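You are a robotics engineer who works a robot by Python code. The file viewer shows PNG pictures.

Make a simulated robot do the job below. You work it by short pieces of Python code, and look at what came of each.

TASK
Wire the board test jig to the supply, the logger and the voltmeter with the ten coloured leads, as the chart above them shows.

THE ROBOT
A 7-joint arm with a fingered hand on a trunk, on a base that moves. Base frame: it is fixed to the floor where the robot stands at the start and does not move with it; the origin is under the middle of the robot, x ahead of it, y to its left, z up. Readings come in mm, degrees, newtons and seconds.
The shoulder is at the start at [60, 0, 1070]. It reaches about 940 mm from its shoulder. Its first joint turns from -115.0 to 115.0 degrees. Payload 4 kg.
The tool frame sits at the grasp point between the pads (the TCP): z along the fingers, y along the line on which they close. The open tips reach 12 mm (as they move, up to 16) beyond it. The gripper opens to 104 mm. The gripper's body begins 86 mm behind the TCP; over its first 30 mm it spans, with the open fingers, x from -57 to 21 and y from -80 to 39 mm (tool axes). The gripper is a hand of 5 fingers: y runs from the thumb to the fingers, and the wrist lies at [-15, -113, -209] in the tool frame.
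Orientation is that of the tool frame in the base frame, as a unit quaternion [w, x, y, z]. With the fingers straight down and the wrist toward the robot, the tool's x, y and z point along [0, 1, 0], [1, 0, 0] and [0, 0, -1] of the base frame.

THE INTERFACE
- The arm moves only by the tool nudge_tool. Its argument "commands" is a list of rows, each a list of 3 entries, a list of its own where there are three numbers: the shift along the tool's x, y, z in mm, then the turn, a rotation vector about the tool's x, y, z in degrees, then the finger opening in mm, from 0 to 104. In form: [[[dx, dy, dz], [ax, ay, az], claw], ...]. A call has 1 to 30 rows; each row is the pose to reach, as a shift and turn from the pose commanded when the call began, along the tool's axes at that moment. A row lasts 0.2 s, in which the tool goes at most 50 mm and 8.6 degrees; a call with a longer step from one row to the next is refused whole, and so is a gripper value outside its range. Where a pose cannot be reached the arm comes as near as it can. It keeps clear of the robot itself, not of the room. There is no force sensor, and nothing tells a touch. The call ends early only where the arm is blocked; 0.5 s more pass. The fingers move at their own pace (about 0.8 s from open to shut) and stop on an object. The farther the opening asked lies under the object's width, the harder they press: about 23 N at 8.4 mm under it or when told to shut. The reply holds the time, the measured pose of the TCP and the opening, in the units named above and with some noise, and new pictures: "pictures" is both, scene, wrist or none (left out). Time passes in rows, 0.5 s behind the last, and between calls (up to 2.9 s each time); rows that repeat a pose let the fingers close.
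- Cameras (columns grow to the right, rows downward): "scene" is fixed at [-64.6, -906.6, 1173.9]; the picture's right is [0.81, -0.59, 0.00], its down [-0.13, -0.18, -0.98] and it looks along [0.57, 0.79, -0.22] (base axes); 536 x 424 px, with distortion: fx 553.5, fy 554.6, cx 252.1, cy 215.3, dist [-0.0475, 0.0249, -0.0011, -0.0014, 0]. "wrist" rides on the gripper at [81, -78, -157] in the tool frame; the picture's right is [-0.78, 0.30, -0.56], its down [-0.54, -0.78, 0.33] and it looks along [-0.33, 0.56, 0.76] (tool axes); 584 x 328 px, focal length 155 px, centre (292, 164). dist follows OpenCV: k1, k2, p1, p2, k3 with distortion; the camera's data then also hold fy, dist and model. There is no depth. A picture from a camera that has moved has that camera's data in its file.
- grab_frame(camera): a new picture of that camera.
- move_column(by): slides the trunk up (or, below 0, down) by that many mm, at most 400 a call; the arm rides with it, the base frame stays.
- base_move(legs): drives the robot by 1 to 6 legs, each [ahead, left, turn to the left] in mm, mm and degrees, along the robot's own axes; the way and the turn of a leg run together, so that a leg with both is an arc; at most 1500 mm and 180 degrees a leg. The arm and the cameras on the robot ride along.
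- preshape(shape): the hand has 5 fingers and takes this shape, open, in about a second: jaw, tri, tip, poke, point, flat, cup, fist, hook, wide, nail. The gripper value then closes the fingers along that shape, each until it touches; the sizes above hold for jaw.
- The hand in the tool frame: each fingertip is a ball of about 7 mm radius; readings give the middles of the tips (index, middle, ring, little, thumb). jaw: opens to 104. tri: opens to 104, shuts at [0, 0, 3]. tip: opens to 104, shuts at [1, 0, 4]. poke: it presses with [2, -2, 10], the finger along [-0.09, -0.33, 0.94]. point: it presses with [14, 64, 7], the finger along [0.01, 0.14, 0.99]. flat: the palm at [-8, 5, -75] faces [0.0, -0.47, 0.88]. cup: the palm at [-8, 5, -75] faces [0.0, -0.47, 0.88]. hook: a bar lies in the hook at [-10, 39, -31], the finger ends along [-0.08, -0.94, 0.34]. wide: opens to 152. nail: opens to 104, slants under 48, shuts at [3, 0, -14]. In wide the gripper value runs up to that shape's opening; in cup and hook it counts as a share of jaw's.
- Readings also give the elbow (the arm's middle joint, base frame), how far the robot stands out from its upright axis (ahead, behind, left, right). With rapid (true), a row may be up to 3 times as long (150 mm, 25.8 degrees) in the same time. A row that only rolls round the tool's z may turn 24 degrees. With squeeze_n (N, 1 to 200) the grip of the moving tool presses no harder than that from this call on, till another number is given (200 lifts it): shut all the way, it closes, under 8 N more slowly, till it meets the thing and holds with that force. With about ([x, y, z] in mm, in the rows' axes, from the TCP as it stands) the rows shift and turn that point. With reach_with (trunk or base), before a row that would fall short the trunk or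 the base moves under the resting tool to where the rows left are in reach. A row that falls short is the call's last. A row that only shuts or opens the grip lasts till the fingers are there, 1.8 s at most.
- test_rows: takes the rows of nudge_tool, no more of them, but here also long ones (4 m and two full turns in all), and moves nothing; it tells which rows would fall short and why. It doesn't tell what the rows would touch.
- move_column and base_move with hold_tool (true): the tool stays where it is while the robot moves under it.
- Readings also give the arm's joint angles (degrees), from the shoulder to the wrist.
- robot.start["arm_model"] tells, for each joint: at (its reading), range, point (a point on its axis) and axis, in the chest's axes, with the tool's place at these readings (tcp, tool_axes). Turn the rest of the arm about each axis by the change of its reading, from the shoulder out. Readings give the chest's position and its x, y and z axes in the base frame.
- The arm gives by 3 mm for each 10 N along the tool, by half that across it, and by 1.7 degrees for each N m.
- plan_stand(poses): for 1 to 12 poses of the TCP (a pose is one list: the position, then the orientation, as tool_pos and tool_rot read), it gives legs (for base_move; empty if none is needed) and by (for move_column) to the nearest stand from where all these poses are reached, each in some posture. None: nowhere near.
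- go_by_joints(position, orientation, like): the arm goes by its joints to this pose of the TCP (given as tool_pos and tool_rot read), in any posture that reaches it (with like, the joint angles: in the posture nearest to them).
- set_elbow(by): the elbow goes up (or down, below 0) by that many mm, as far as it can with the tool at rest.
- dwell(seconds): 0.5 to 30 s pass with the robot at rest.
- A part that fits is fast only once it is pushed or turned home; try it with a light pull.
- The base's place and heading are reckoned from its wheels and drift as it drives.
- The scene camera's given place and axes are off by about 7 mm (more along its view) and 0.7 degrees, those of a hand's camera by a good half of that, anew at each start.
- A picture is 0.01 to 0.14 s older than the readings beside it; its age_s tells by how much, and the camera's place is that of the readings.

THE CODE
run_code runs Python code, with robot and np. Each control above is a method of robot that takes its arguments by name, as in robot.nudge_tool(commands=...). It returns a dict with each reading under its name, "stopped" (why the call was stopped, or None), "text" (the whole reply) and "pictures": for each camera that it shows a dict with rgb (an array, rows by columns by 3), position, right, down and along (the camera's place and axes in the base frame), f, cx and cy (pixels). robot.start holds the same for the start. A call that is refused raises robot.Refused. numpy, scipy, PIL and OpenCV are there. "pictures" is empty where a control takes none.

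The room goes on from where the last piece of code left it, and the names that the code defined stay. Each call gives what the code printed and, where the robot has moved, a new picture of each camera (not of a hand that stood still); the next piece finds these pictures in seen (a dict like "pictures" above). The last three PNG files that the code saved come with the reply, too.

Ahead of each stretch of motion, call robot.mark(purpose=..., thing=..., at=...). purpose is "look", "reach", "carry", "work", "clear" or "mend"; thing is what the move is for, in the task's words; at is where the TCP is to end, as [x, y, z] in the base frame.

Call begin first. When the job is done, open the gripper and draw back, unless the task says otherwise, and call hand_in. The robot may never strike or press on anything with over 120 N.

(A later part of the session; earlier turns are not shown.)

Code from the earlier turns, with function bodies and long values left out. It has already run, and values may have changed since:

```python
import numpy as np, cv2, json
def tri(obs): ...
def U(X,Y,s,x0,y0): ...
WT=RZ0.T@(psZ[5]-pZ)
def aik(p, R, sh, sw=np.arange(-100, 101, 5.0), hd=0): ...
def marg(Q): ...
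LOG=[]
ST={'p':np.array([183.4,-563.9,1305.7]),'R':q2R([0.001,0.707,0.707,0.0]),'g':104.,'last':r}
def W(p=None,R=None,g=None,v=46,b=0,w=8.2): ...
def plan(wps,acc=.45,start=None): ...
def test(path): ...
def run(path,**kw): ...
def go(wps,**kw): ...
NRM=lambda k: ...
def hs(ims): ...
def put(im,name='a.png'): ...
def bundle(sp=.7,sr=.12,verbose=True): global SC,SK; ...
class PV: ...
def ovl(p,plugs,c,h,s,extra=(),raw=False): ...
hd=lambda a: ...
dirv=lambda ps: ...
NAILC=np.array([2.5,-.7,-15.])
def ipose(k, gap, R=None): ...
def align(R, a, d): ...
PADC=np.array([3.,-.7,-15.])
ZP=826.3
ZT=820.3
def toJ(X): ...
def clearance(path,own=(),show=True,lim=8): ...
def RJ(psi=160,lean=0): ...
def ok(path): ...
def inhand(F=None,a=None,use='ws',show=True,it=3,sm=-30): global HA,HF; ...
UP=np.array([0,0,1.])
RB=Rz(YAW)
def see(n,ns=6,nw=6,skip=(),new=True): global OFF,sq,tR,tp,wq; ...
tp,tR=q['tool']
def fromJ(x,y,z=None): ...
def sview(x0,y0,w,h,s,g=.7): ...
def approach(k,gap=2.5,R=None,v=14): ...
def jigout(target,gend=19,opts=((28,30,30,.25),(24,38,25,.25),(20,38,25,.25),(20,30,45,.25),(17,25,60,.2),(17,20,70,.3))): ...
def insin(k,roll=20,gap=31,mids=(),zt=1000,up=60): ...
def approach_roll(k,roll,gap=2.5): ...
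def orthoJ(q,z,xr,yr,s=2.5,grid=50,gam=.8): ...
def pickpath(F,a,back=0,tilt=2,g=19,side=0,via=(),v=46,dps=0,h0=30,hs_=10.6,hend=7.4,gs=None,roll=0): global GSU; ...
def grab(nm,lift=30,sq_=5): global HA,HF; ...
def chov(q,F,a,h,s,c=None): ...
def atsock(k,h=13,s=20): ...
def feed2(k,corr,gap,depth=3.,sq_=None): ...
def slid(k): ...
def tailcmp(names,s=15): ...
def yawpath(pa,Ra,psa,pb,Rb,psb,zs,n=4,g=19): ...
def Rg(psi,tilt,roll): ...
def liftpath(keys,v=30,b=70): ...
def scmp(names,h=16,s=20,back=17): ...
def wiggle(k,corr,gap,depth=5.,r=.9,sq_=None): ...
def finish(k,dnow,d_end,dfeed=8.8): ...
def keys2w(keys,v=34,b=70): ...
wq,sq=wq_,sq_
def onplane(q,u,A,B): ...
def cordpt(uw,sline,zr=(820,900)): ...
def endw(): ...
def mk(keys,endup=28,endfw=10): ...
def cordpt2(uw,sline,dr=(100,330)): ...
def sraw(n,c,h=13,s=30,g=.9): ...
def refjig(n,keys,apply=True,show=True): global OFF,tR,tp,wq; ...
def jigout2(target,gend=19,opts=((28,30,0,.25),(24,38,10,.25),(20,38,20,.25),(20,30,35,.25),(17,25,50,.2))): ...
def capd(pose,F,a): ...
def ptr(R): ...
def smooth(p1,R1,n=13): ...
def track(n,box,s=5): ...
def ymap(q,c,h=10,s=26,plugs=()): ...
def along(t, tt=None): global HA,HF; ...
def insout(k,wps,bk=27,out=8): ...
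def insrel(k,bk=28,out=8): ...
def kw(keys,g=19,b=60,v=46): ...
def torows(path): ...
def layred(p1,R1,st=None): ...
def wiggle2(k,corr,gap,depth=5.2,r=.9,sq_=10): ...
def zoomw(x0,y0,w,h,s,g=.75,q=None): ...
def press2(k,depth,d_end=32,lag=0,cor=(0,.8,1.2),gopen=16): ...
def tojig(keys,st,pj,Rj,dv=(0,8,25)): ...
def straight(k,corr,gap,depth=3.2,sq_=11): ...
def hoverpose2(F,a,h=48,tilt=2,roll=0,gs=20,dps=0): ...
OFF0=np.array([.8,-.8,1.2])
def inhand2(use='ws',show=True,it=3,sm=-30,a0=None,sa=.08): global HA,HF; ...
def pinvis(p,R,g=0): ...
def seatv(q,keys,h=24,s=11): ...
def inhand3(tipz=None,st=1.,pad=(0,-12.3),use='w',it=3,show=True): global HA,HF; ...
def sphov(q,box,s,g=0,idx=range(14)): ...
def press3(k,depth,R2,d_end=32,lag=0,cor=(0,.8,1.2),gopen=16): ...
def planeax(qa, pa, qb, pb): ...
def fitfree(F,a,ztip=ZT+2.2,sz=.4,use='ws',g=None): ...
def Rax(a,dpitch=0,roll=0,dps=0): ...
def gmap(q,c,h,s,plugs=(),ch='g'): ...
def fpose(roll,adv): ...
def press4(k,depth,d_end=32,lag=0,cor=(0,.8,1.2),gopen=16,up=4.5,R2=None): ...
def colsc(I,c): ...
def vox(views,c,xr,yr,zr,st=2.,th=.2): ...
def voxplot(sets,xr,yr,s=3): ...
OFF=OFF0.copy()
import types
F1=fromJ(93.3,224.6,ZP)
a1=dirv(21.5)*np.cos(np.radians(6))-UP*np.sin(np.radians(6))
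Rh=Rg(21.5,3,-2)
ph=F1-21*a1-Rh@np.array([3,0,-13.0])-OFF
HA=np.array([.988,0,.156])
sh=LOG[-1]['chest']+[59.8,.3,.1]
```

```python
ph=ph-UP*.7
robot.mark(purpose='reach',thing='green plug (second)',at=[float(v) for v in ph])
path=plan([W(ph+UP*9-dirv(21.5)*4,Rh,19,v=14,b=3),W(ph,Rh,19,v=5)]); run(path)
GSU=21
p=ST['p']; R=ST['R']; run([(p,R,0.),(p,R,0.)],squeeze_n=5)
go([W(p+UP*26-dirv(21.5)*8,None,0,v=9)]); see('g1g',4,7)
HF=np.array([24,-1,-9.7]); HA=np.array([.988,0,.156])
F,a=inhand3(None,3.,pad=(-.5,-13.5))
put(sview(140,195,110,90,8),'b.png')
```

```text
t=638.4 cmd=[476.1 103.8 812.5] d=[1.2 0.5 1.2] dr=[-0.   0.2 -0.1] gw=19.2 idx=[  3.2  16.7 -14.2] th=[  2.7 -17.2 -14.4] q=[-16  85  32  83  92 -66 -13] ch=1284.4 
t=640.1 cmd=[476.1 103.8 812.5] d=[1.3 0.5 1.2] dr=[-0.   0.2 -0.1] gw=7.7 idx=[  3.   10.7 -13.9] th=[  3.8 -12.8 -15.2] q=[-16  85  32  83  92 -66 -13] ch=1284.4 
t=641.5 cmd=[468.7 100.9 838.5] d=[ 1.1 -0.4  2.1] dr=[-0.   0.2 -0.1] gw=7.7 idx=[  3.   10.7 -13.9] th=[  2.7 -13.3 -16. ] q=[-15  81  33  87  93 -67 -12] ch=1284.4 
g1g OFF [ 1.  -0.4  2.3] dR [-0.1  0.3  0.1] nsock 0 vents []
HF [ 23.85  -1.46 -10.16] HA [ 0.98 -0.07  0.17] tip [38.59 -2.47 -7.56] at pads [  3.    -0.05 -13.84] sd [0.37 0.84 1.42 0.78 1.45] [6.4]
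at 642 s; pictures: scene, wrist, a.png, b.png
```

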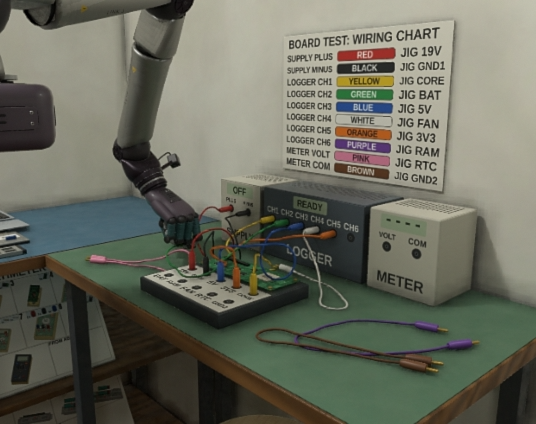

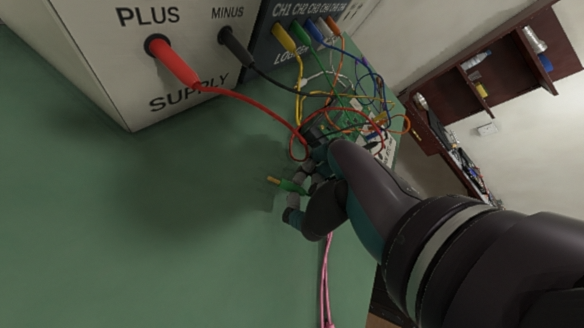

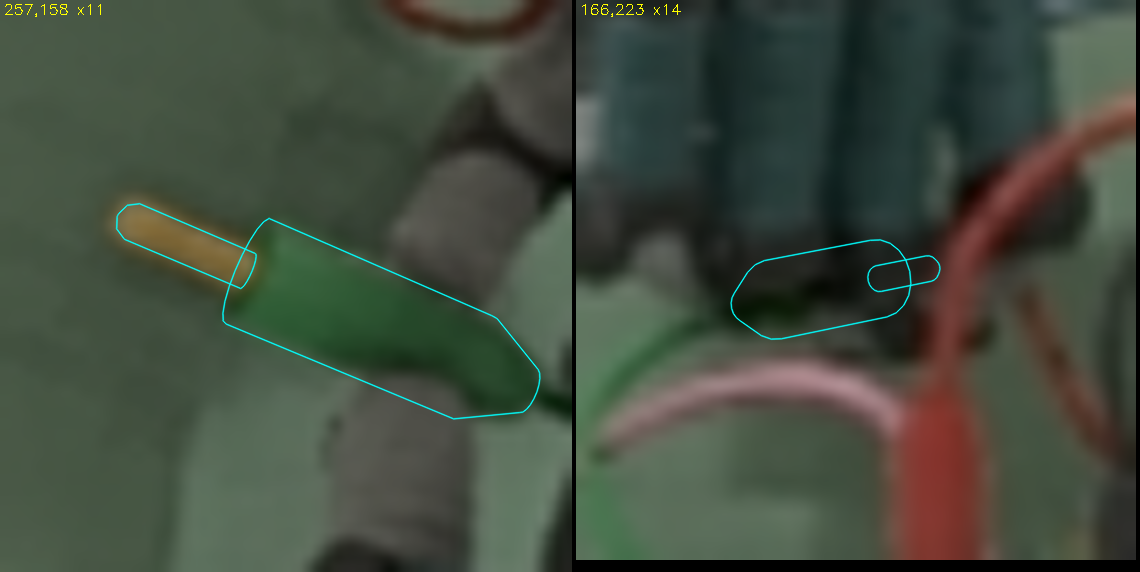

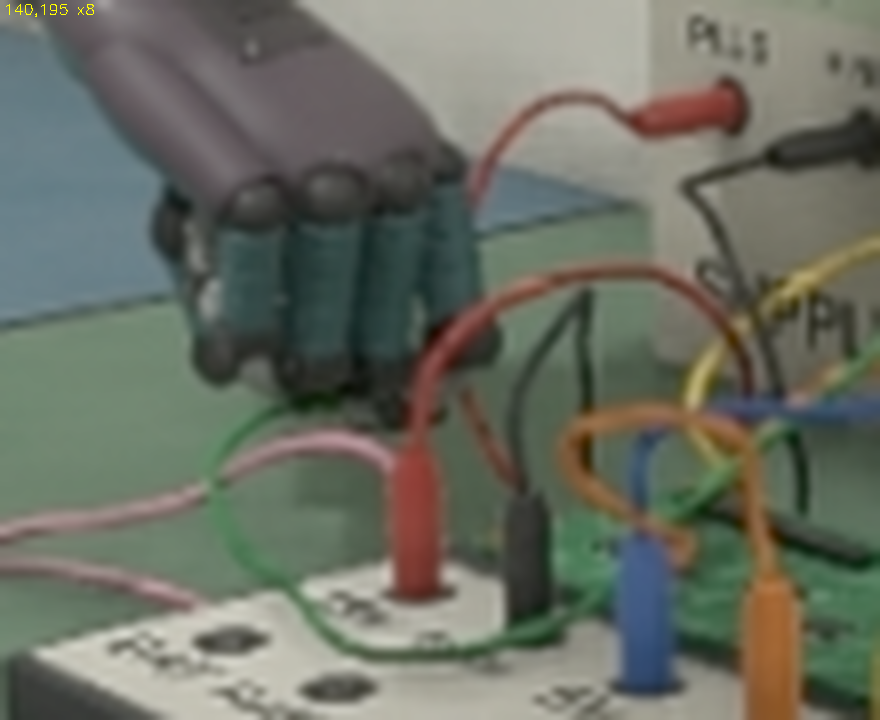

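```python
k='BAT'; OFF=OFF0.copy()
Rj=align(RJ(136),HA,-NRM(k)); pj=ipose(k,34,Rj)-OFF0
path=tojig([((45,218,915),(30,-5,-2)),((-15,165,1005),(78,-50,0))],dict(ST),pj,Rj,dv=(-2,10,28))
ok(path+[(ipose(k,-12,Rj)-OFF0,Rj,0.)]); clearance(path,lim=12)
robot.mark(purpose='carry',thing='green plug to BAT',at=[float(v) for v in pj])
run(path,squeeze_n=9)
see('g1j',8,7)
refjig('g1j',('19V','GND1'),apply=False)
F,a=inhand()
put(hs([sview(110,180,150,130,6),zoomw(200,100,170,170,5)]),'b.png')
put(seatv(wq,['19V','GND1','5V'],20,12),'c.png')
```

```text
21 rows; near: {}
t=646.3 cmd=[377.3 -50.4 916.3] d=[ 0.9 -1.   3.3] dr=[-0.2  0.2 -0.3] gw=6.4 idx=[  3.3   9.2 -13.3] th=[  2.1 -12.9 -15.5] q=[ -50   97    0  120   59 -104  -50] ch=1285.4 
g1j OFF [-0.1 -0.3  2.7] dR [-0.2  0.2 -0.1] nsock 1 vents []
g1j seated plugs seem shifted by y [0.34 0.28]
HF [ 23.36  -1.79 -10.26] HA [ 0.99 -0.06  0.15] tip [38.15 -2.75 -7.95] sd [0.6  0.27 0.38 0.3  0.63] [13.5, 8.4]
at 646 s; pictures: scene, wrist, a.png, b.png, c.png
```

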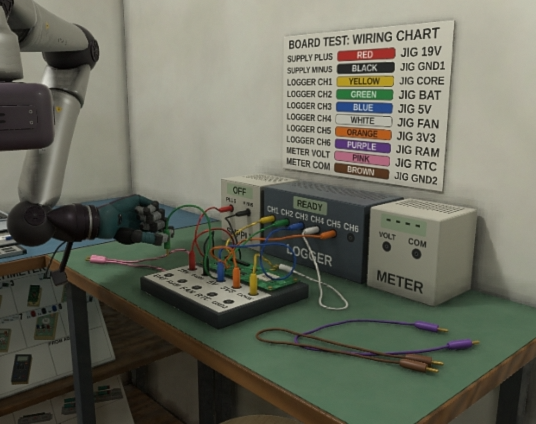

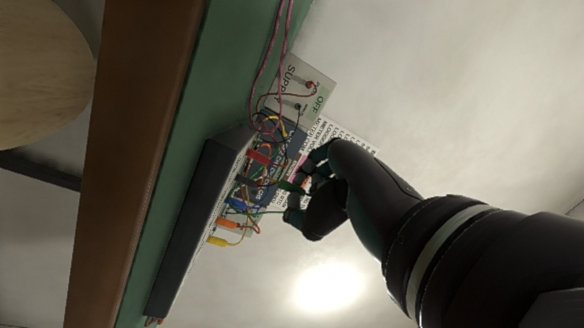

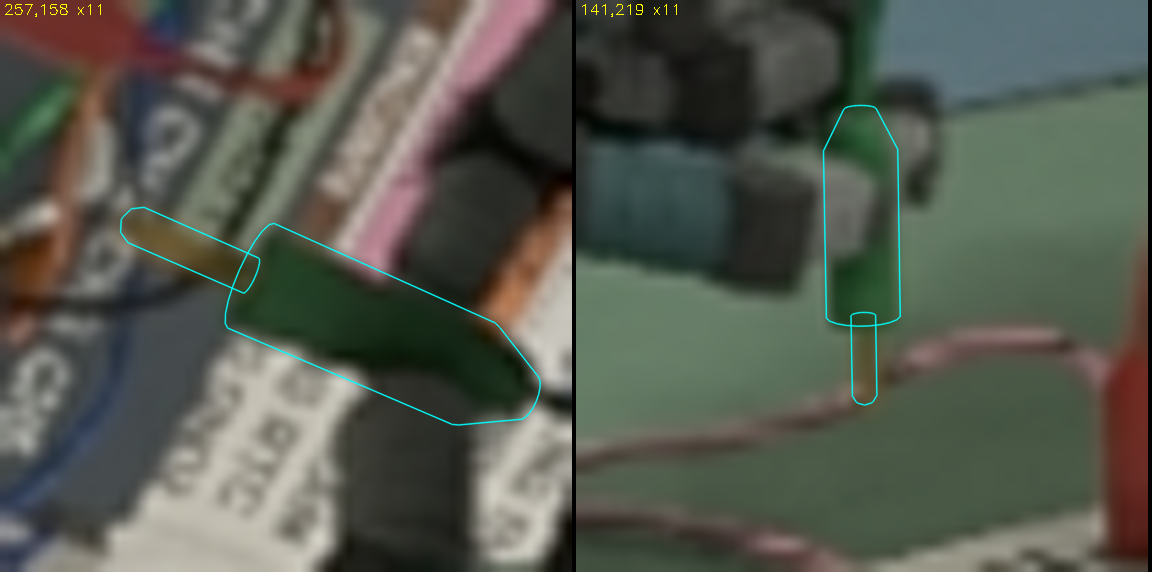

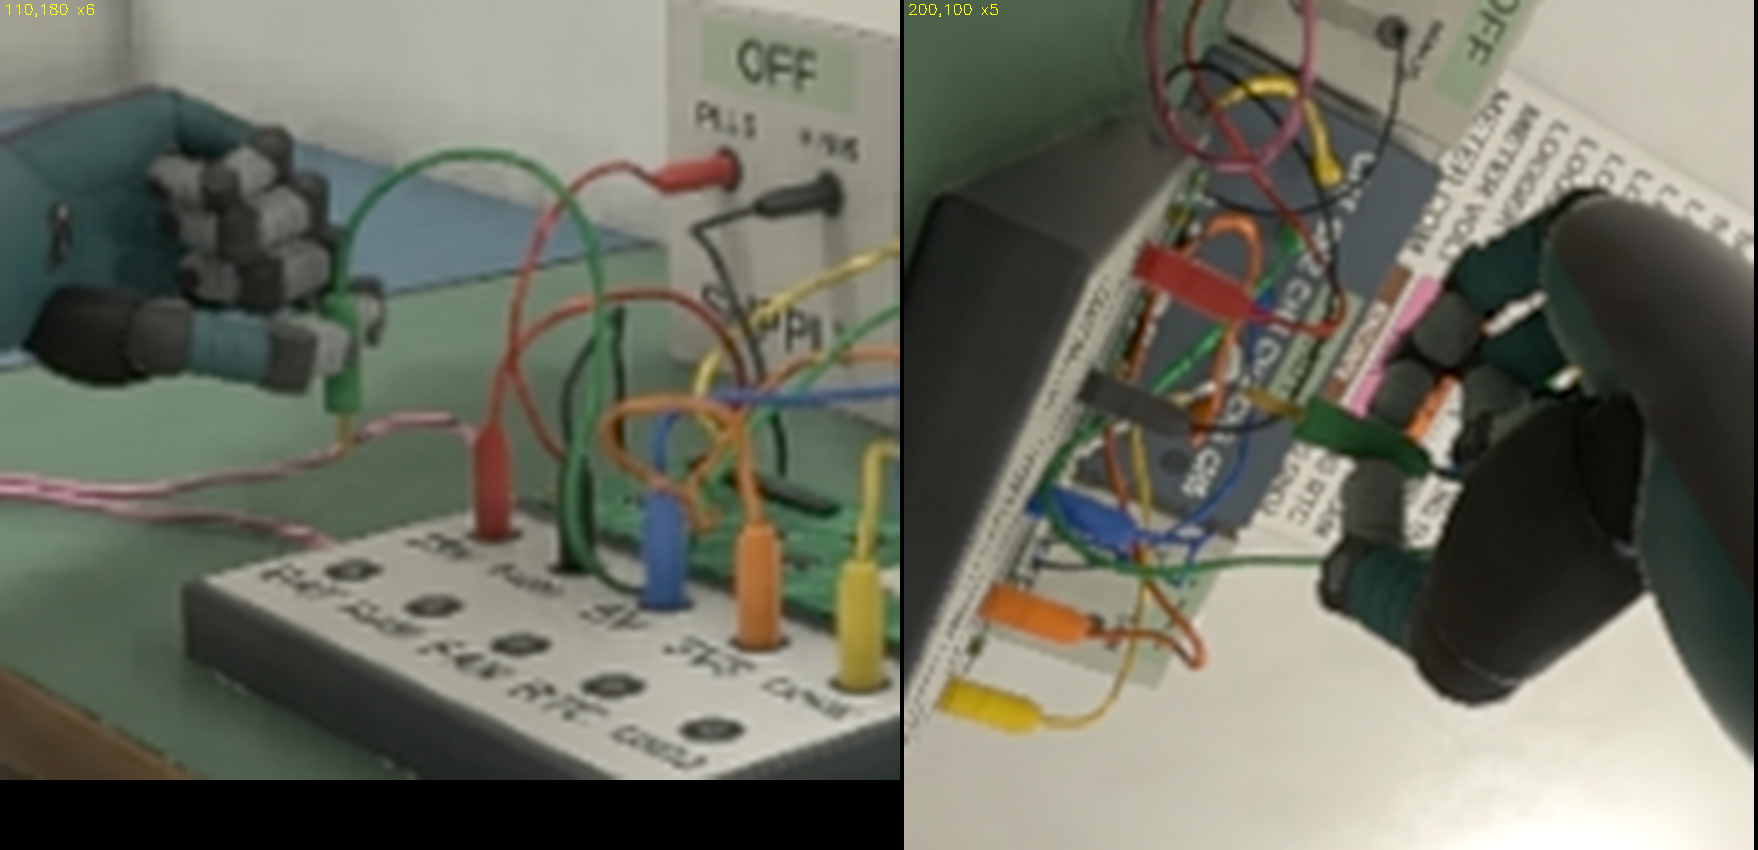

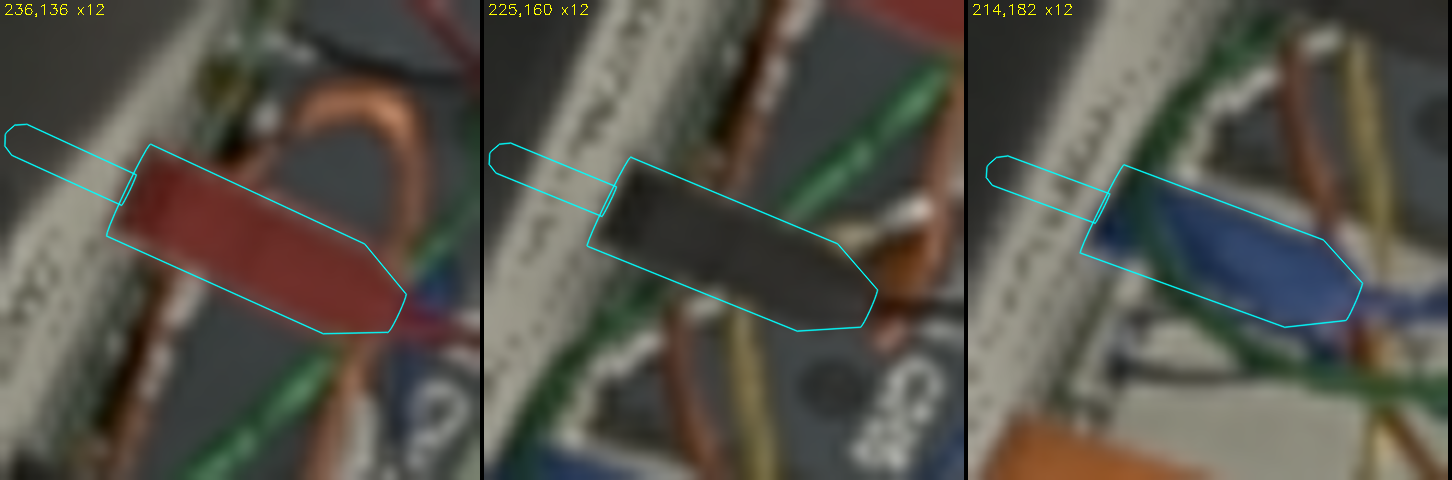

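```python
def cordtri(qa,pa,qb,pb):
    # for each point of the polyline pa, the nearest crossing with the polyline pb
    out=[]; pb=np.array(pb); dense=np.vstack([np.linspace(pb[i],pb[i+1],30) for i in range(len(pb)-1)])
    for uv in pa:
        r=[tri([(qa,uv),(qb,w_)]) for w_ in dense]; e=[np.linalg.norm(x[1][0])+np.linalg.norm(x[1][1]) for x in r]; i=int(np.argmin(e)); out.append((toJ(r[i][0]).round().astype(int).tolist(),round(e[i],1)))
    return out
pb=[U(x-904,y,5,200,100) for x,y in [(1100,420),(1060,455),(1048,490),(1065,530),(1110,565),(1180,572),(1260,563),(1320,560),(1430,555)]]
pa=[U(x,y,6,110,180) for x,y in [(635,590),(600,575),(575,530),(572,480),(590,420),(603,350),(597,280),(570,200)]]
print(cordtri(sq,pa,wq,pb))
put(hs([ymap(wq,F+8*a,10,20,[(F,a)]),ymap(sq,F+8*a,9,22,[(F,a)])]),'c.png')
put(hs([ovl(sq,[],SK[kk],10,20,[('pt',[SK[kk]+.7*NRM(kk)],(255,0,0))]) for kk in ('BAT','RAM','FAN')]),'a.png')
```

```text
[([-5, 8, 4], np.float64(0.7)), ([-6, 24, 4], np.float64(0.0)), ([-26, 8, 26], np.float64(0.1)), ([-25, 10, 41], np.float64(0.0)), ([-18, 11, 57], np.float64(0.2)), ([-10, 15, 76], np.float64(0.1)), ([-6, 22, 95], np.float64(0.1)), ([-7, 34, 116], np.float64(0.1))]
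at 646 s; pictures: c.png, a.png
```

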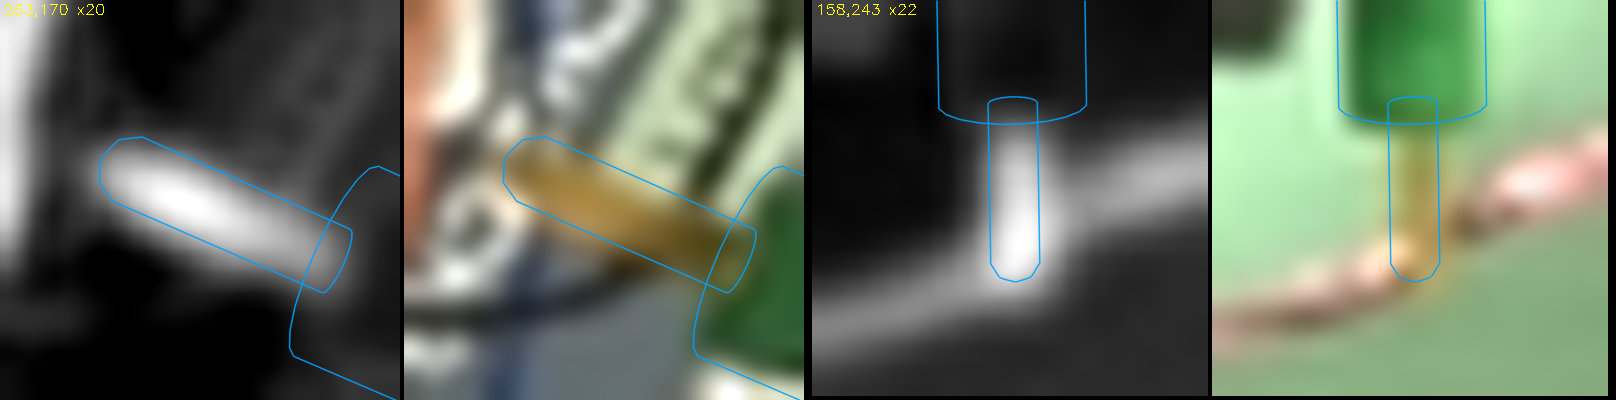

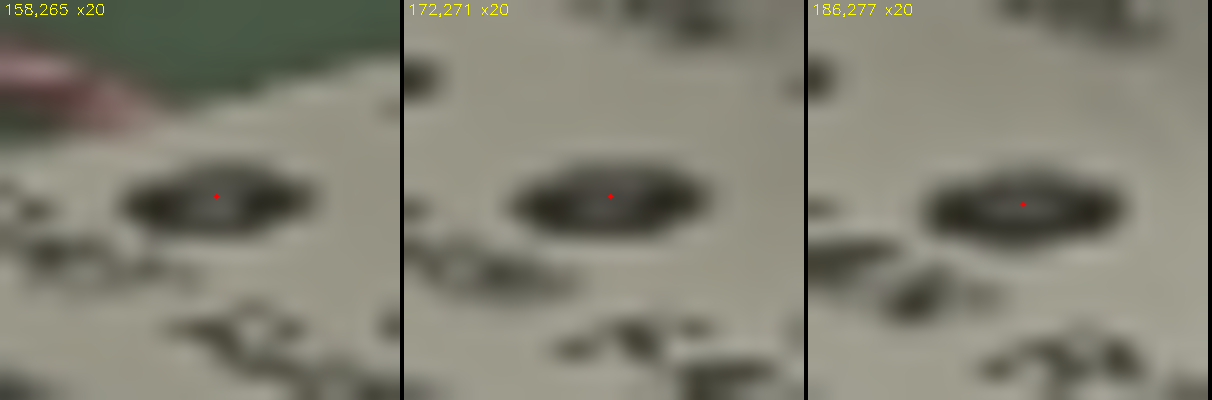

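```python
refjig('g1j',('19V','GND1'),show=False); F,a=inhand(show=False)
HF=HF+np.array([0,-.2,0])
R=align(ST['R'],HA,-NRM(k))
robot.mark(purpose='carry',thing='green plug to BAT',at=[float(v) for v in ipose(k,2.5,R)-OFF])
approach(k,2.5)
see('g1a',10,7); refjig('g1a',('19V','GND1'),show=False); atsock(k)
put(sraw('g1a',SK[k]+8*NRM(k),12,30),'b.png')
```

```text
g1j seated plugs seem shifted by y [0.34 0.28]
OFF [-0.1 -0.6  2.7]
HF [ 23.36  -1.84 -10.37] HA [ 0.99 -0.06  0.15] tip [38.15 -2.8  -8.07] sd [0.59 0.27 0.39 0.29 0.64] [13.3, 8.4]
4 rows; near: {}
t=647.6 cmd=[378.4 -49.9 883.1] d=[1.5 0.6 2.3] dr=[ 0.   0.3 -0.4] gw=6.4 idx=[  3.3   9.2 -13.3] th=[  2.1 -12.9 -15.5] q=[-58 102  -3 113  65 -98 -49] ch=1285.7 
g1a OFF [1.  0.3 2.1] dR [ 0.2  0.2 -0.1] nsock 0 vents []
g1a seated plugs seem shifted by y [0.34 0.31]
OFF [ 1.1 -0.1  2.1]
tip-mouth [1.04 0.54 1.93]
mouth px [277. 376.] tip px [282. 352.]
at 648 s; pictures: scene, wrist, a.png, b.png
```

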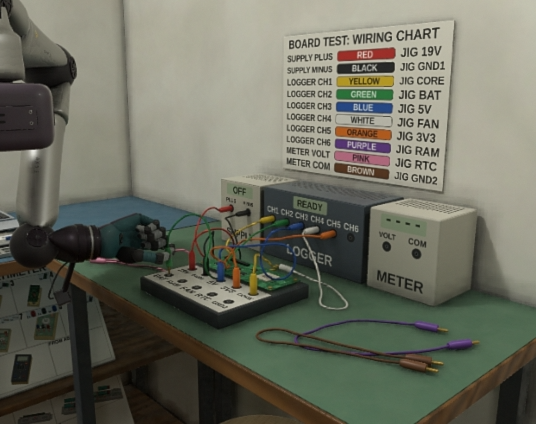

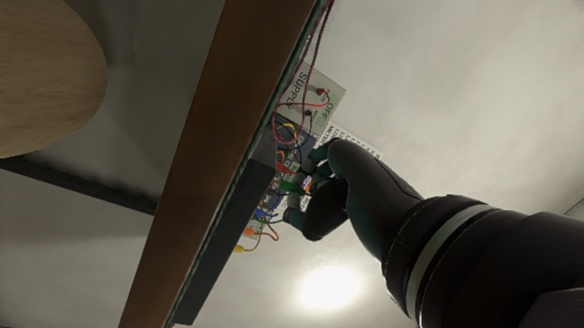

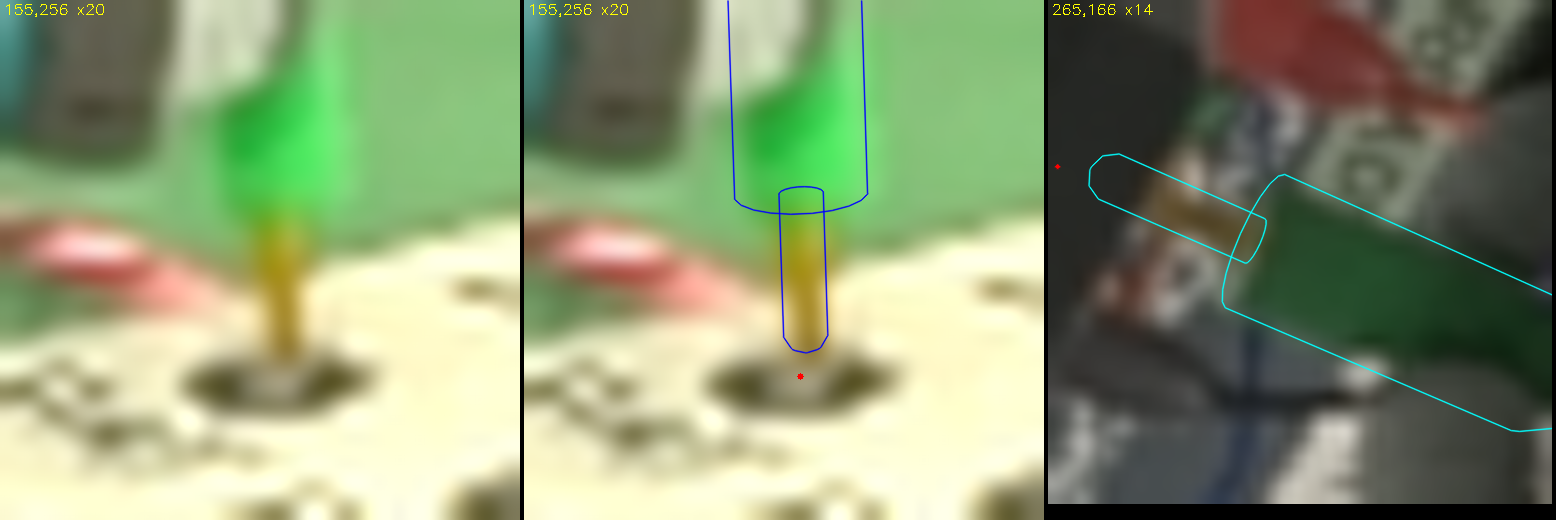

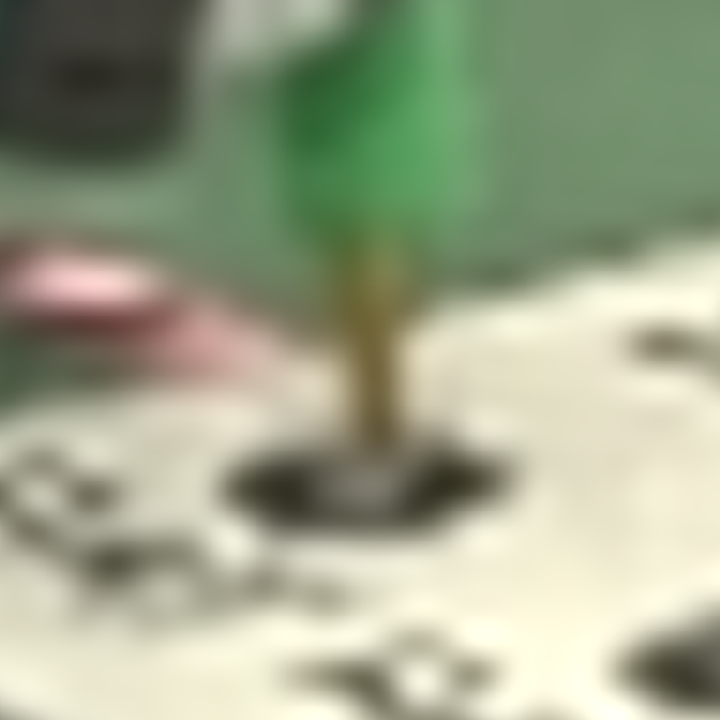

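```python
straight(k,(-1.0,-.55,0),1.9,4.0)
see('g1i',8,6); refjig('g1i',('19V','GND1'),show=False); atsock(k)
put(hs([sraw(n,SK[k]+10*NRM(k),12,25) for n in ('g1a','g1i')]),'b.png')
put(tailcmp(['g1a','g1i']),'c.png')
```

```text
t=648.8 cmd=[377.5 -50.6 877.2] d=[1.9 0.9 4.1] dr=[ 0.1  0.3 -0.1] gw=6.5 idx=[  4.2   9.6 -13.8] th=[  1.8 -12.3 -16.1] q=[-58 103  -3 112  65 -98 -49] ch=1285.9 
g1i OFF [0.9 1.6 3.3] dR [0.1 0.3 0. ] nsock 0 vents []
g1i seated plugs seem shifted by y [0.55 1.08]
OFF [0.9 0.8 3.3]
tip-mouth [-0.03  0.81 -2.78]
mouth px [277. 376.] tip px [273. 404.]
at 649 s; pictures: scene, wrist, a.png, b.png, c.png
```

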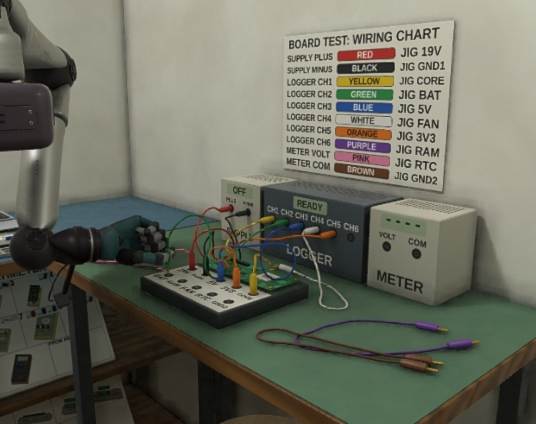

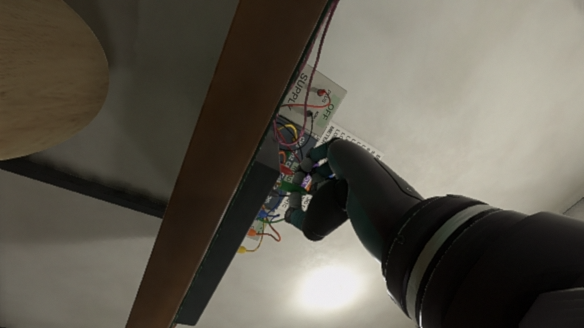

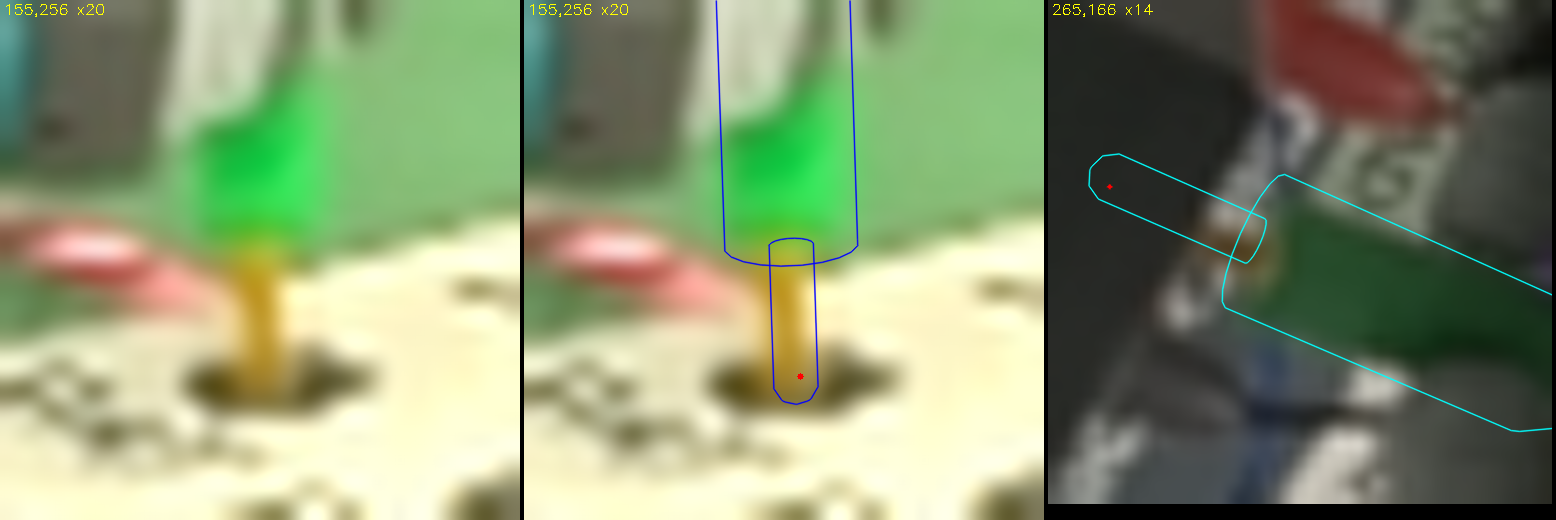

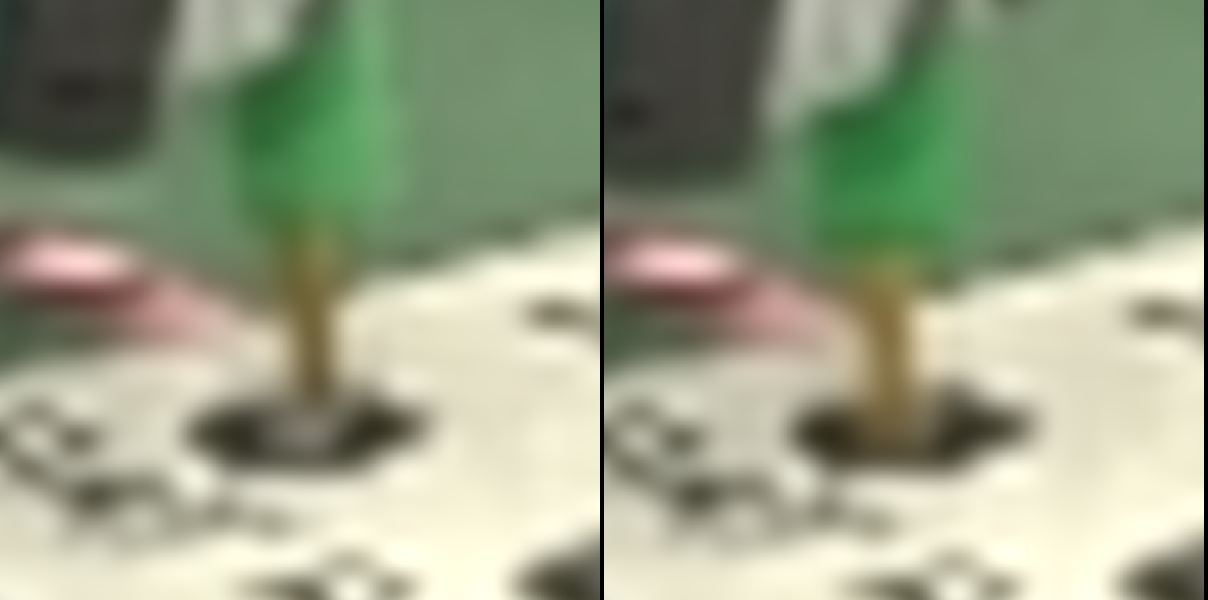

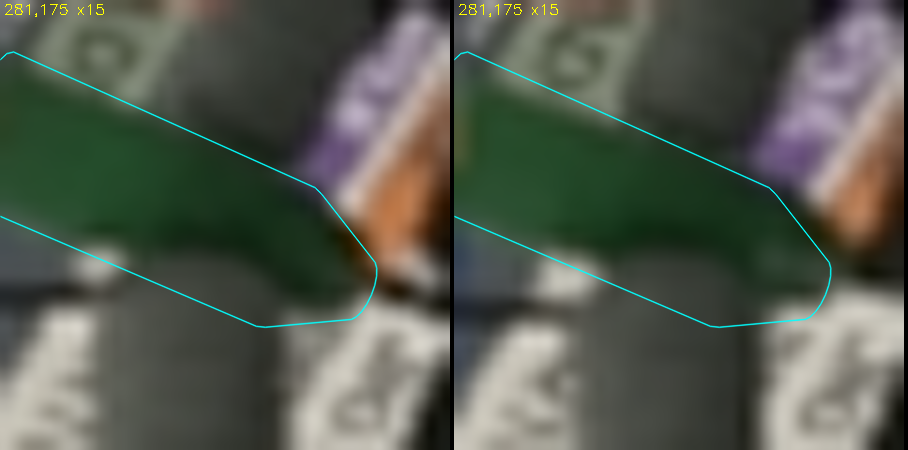

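```python
p=ST['p']; R=ST['R']
robot.mark(purpose='mend',thing='green plug off the rim of BAT',at=[float(v) for v in p+UP*5+RB@[1.8,.7,0]])
run([(p+UP*3,R,0.),(p+UP*5.5+RB@[1.8,.7,0],R,0.)])
see('g1b',10,7); refjig('g1b',('19V','GND1'),show=False)
HF=HF+np.array([-.8,-1,0]); F,a=inhand(show=False); atsock(k)
put(hs([sraw(n,SK[k]+10*NRM(k),12,22) for n in ('g1a','g1i','g1b')]),'b.png')
put(seatv(wq,['19V','GND1','5V'],20,12),'c.png')
```

```text
t=649.7 cmd=[379.2 -49.7 882.7] d=[0.8 0.5 1.6] dr=[ 0.1  0.2 -0.3] gw=6.4 idx=[  4.2   9.6 -13.8] th=[  3.1 -12.2 -16.1] q=[-57 102  -3 113  65 -98 -49] ch=1285.7 
g1b OFF [0.9 0.5 1. ] dR [0.1 0.3 0. ] nsock 0 vents []
g1b seated plugs seem shifted by y [0.57 0.55]
OFF [ 0.9 -0.   1. ]
HF [ 22.73  -1.49 -10.83] HA [ 0.99 -0.04  0.13] tip [37.58 -2.15 -8.82] sd [0.6  0.28 0.32 0.31 0.55] [12.4, 8.9]
tip-mouth [1.82 1.67 1.2 ]
mouth px [277. 376.] tip px [283. 355.]
at 650 s; pictures: scene, wrist, a.png, b.png, c.png
```

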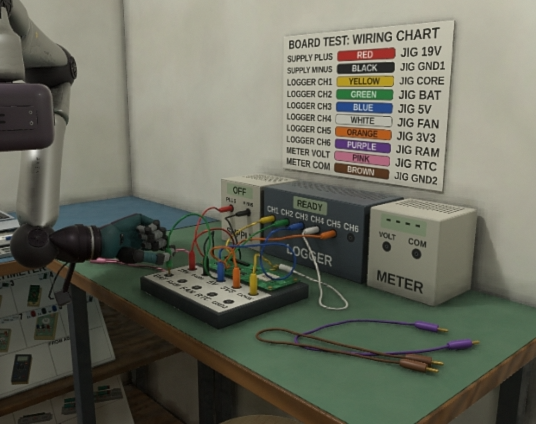

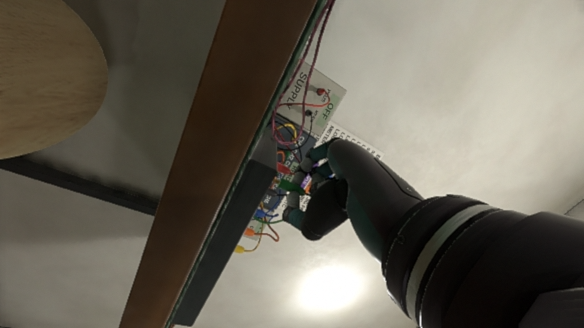

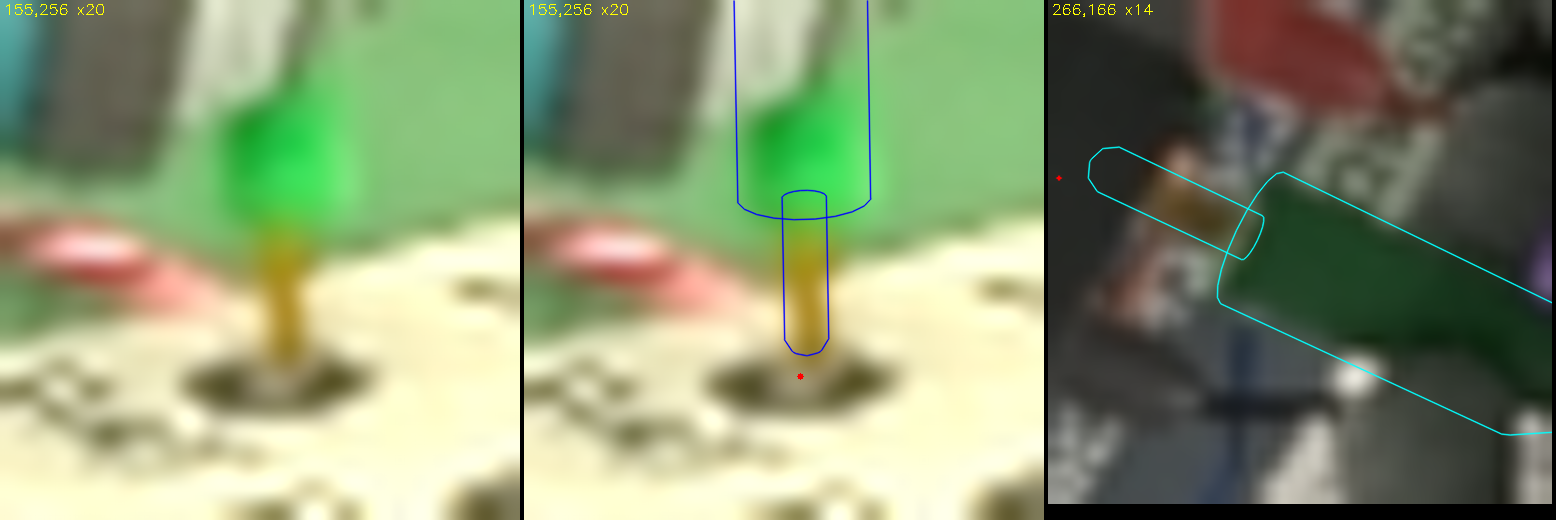

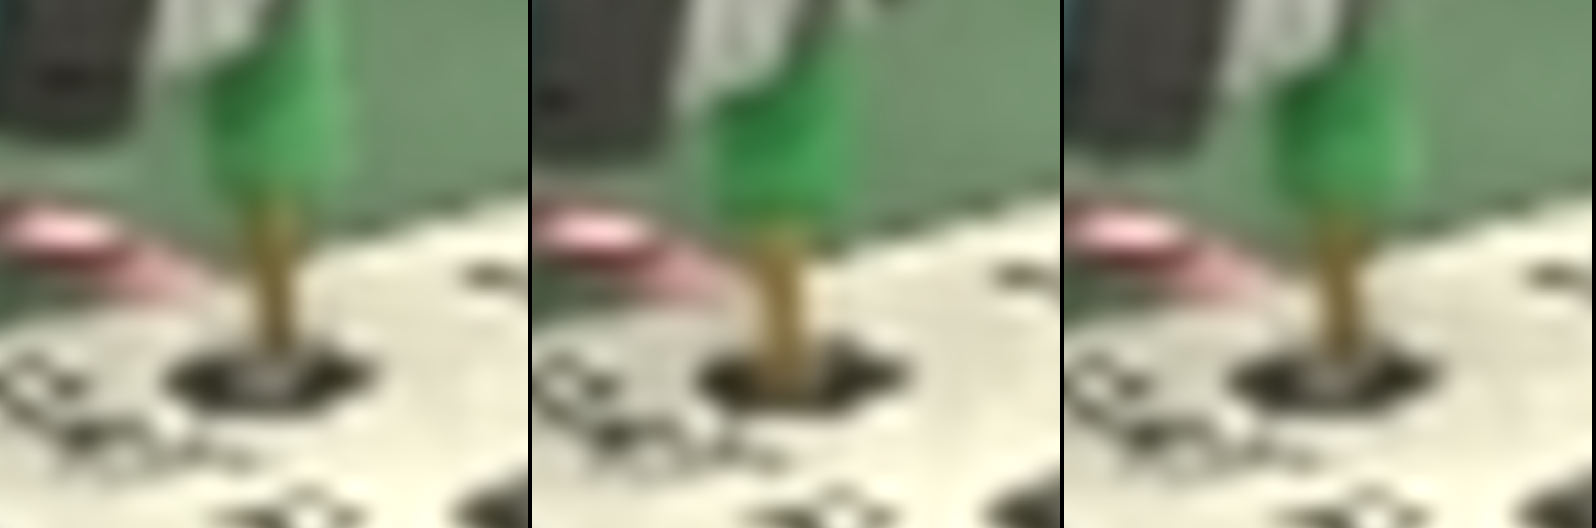

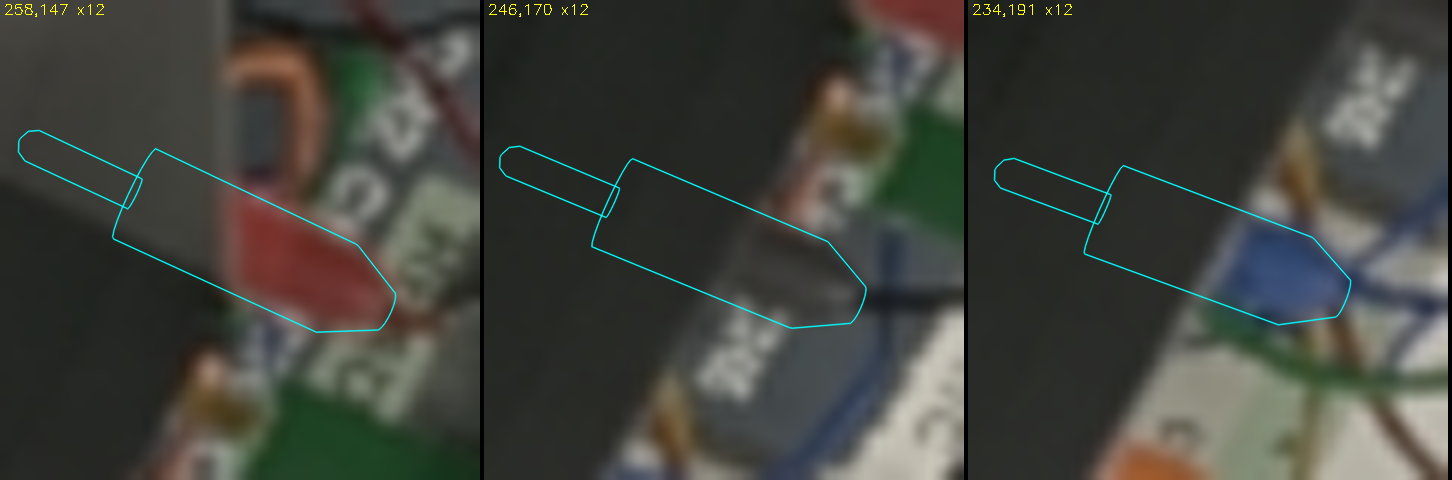

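```python
def straight2(k,corr,gap,depth=4.,step=1.8):
    n=NRM(k); R=ST['R']; p0=ST['p']+RB@np.array(corr,float); L=gap+depth
    robot.mark(purpose='work',thing='plug into %s'%k,at=[float(v) for v in p0-n*(gap+15)])
    d0=max(0,gap-1.6); m=int(np.ceil((L-d0)/step))
    run(([(p0-n*d0,R,0.)] if np.linalg.norm(corr)>.25 else [])+[(p0-n*d,R,0.) for d in np.linspace(d0,L,m+1)[1:]])
straight2(k,(-1.6,-1.3,0),1.2,4.0)
see('g1c',8,6); refjig('g1c',('19V','GND1'),show=False); atsock(k)
put(hs([sraw(n,SK[k]+10*NRM(k),12,22) for n in ('g1i','g1b','g1c')]),'b.png')
```

```text
t=651.7 cmd=[377.8 -51.2 877.5] d=[0.5 0.9 2.3] dr=[ 0.1  0.2 -0.3] gw=6.5 idx=[  4.2   9.6 -13.8] th=[  3.1 -12.2 -16.1] q=[-57 103  -3 112  65 -98 -49] ch=1285.8 
g1c OFF [0.2 1.3 0.9] dR [ 0.   0.3 -0. ] nsock 0 vents []
g1c seated plugs seem shifted by y [0.49 0.62]
OFF [0.2 0.8 0.9]
tip-mouth [-0.36  1.22 -4.1 ]
mouth px [277. 376.] tip px [267. 417.]
at 652 s; pictures: scene, wrist, a.png, b.png
```

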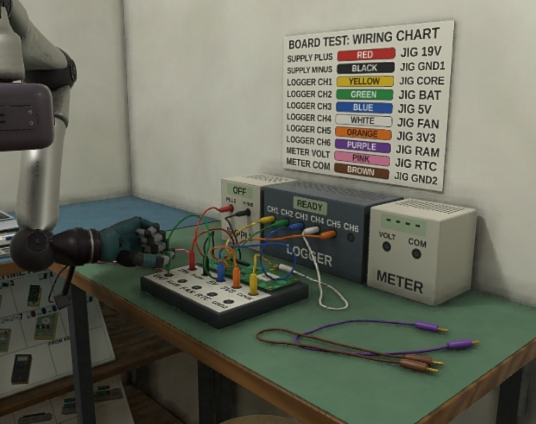

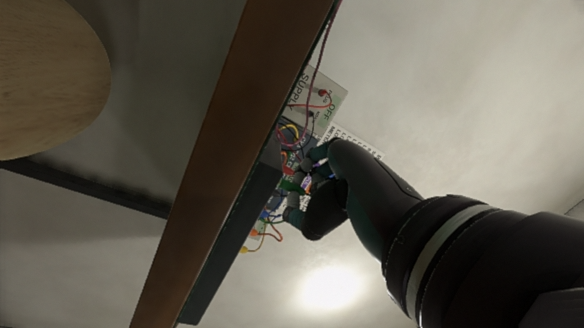

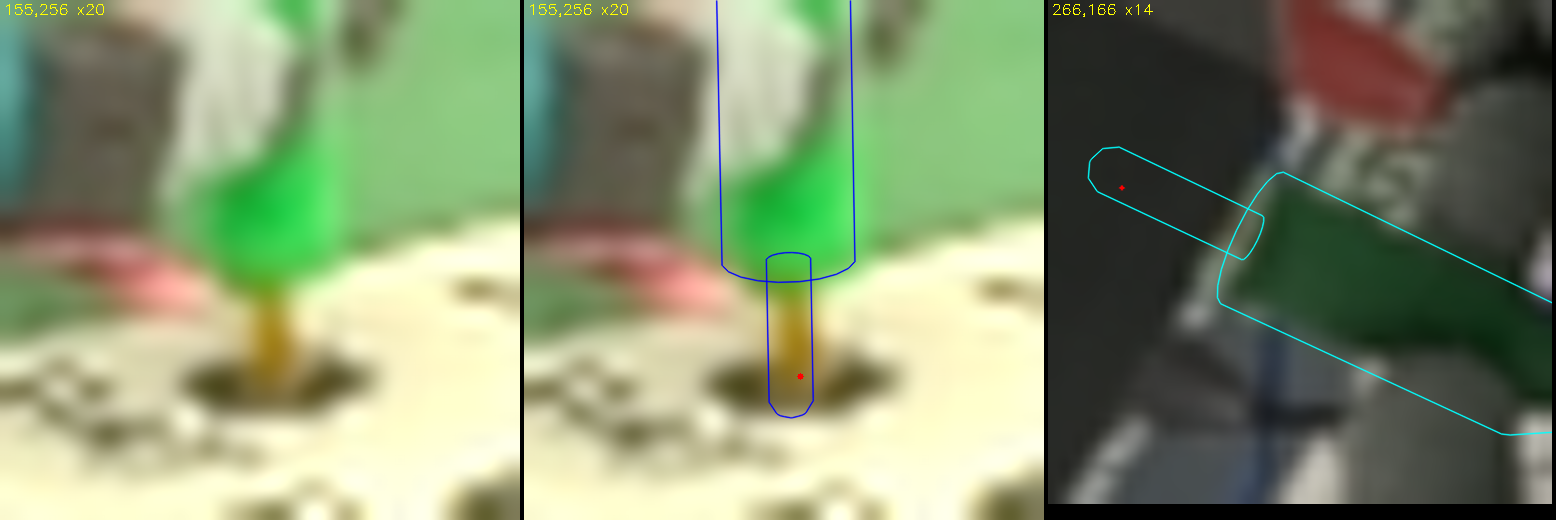

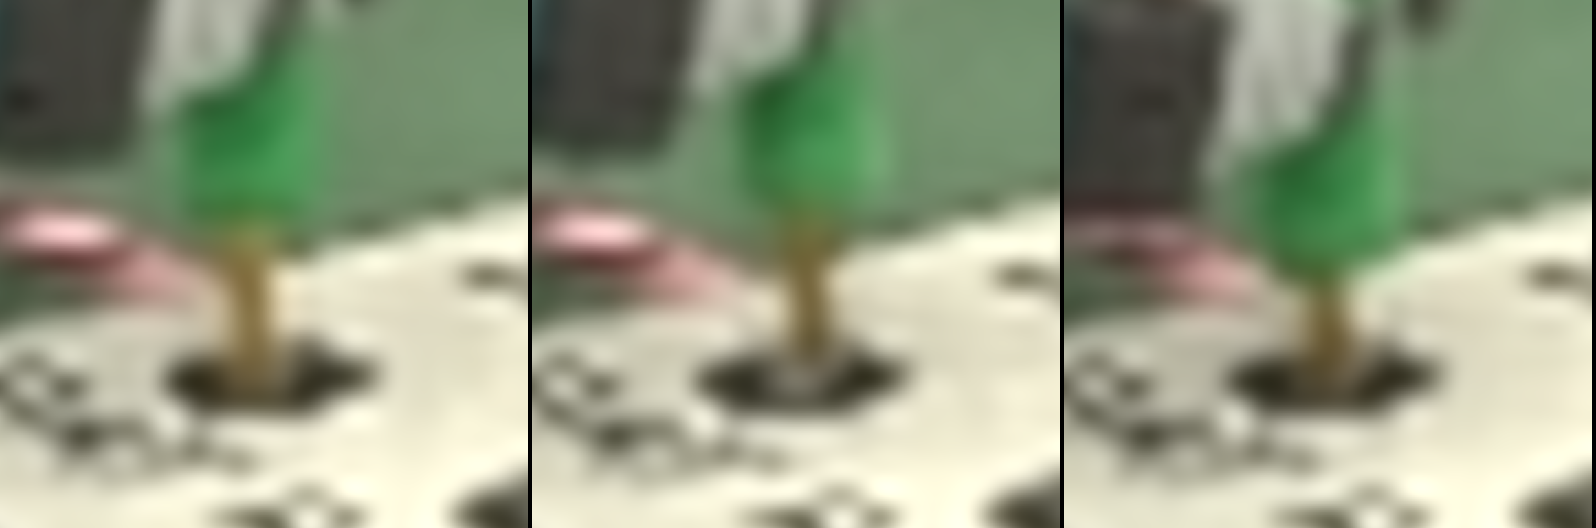

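```python
p=ST['p']; R=ST['R']
run([(p-UP*2.7,R,0.),(p-UP*5.2,R,0.)])
see('g1d',4,4); print('tip-mouth',(RB.T@(tp+tR@(HF+15*HA)-SK[k]-.7*NRM(k))).round(2))
put(hs([sraw(n,SK[k]+10*NRM(k),12,22) for n in ('g1c','g1d')]),'b.png')
put(tailcmp(['g1c','g1d']),'c.png')
```

```text
t=652.4 cmd=[377.8 -51.2 872.3] d=[ 0.1 -0.   2.5] dr=[ 0.1  0.2 -0.3] gw=6.5 idx=[  4.2   9.6 -13.8] th=[  3.1 -12.2 -16.1] q=[-57 104  -3 111  65 -98 -49] ch=1285.8 
g1d OFF [-0.6  0.7  1.4] dR [0.  0.4 0. ] nsock 0 vents []
tip-mouth [-1.3   1.26 -8.82]
at 652 s; pictures: scene, wrist, b.png, c.png
```

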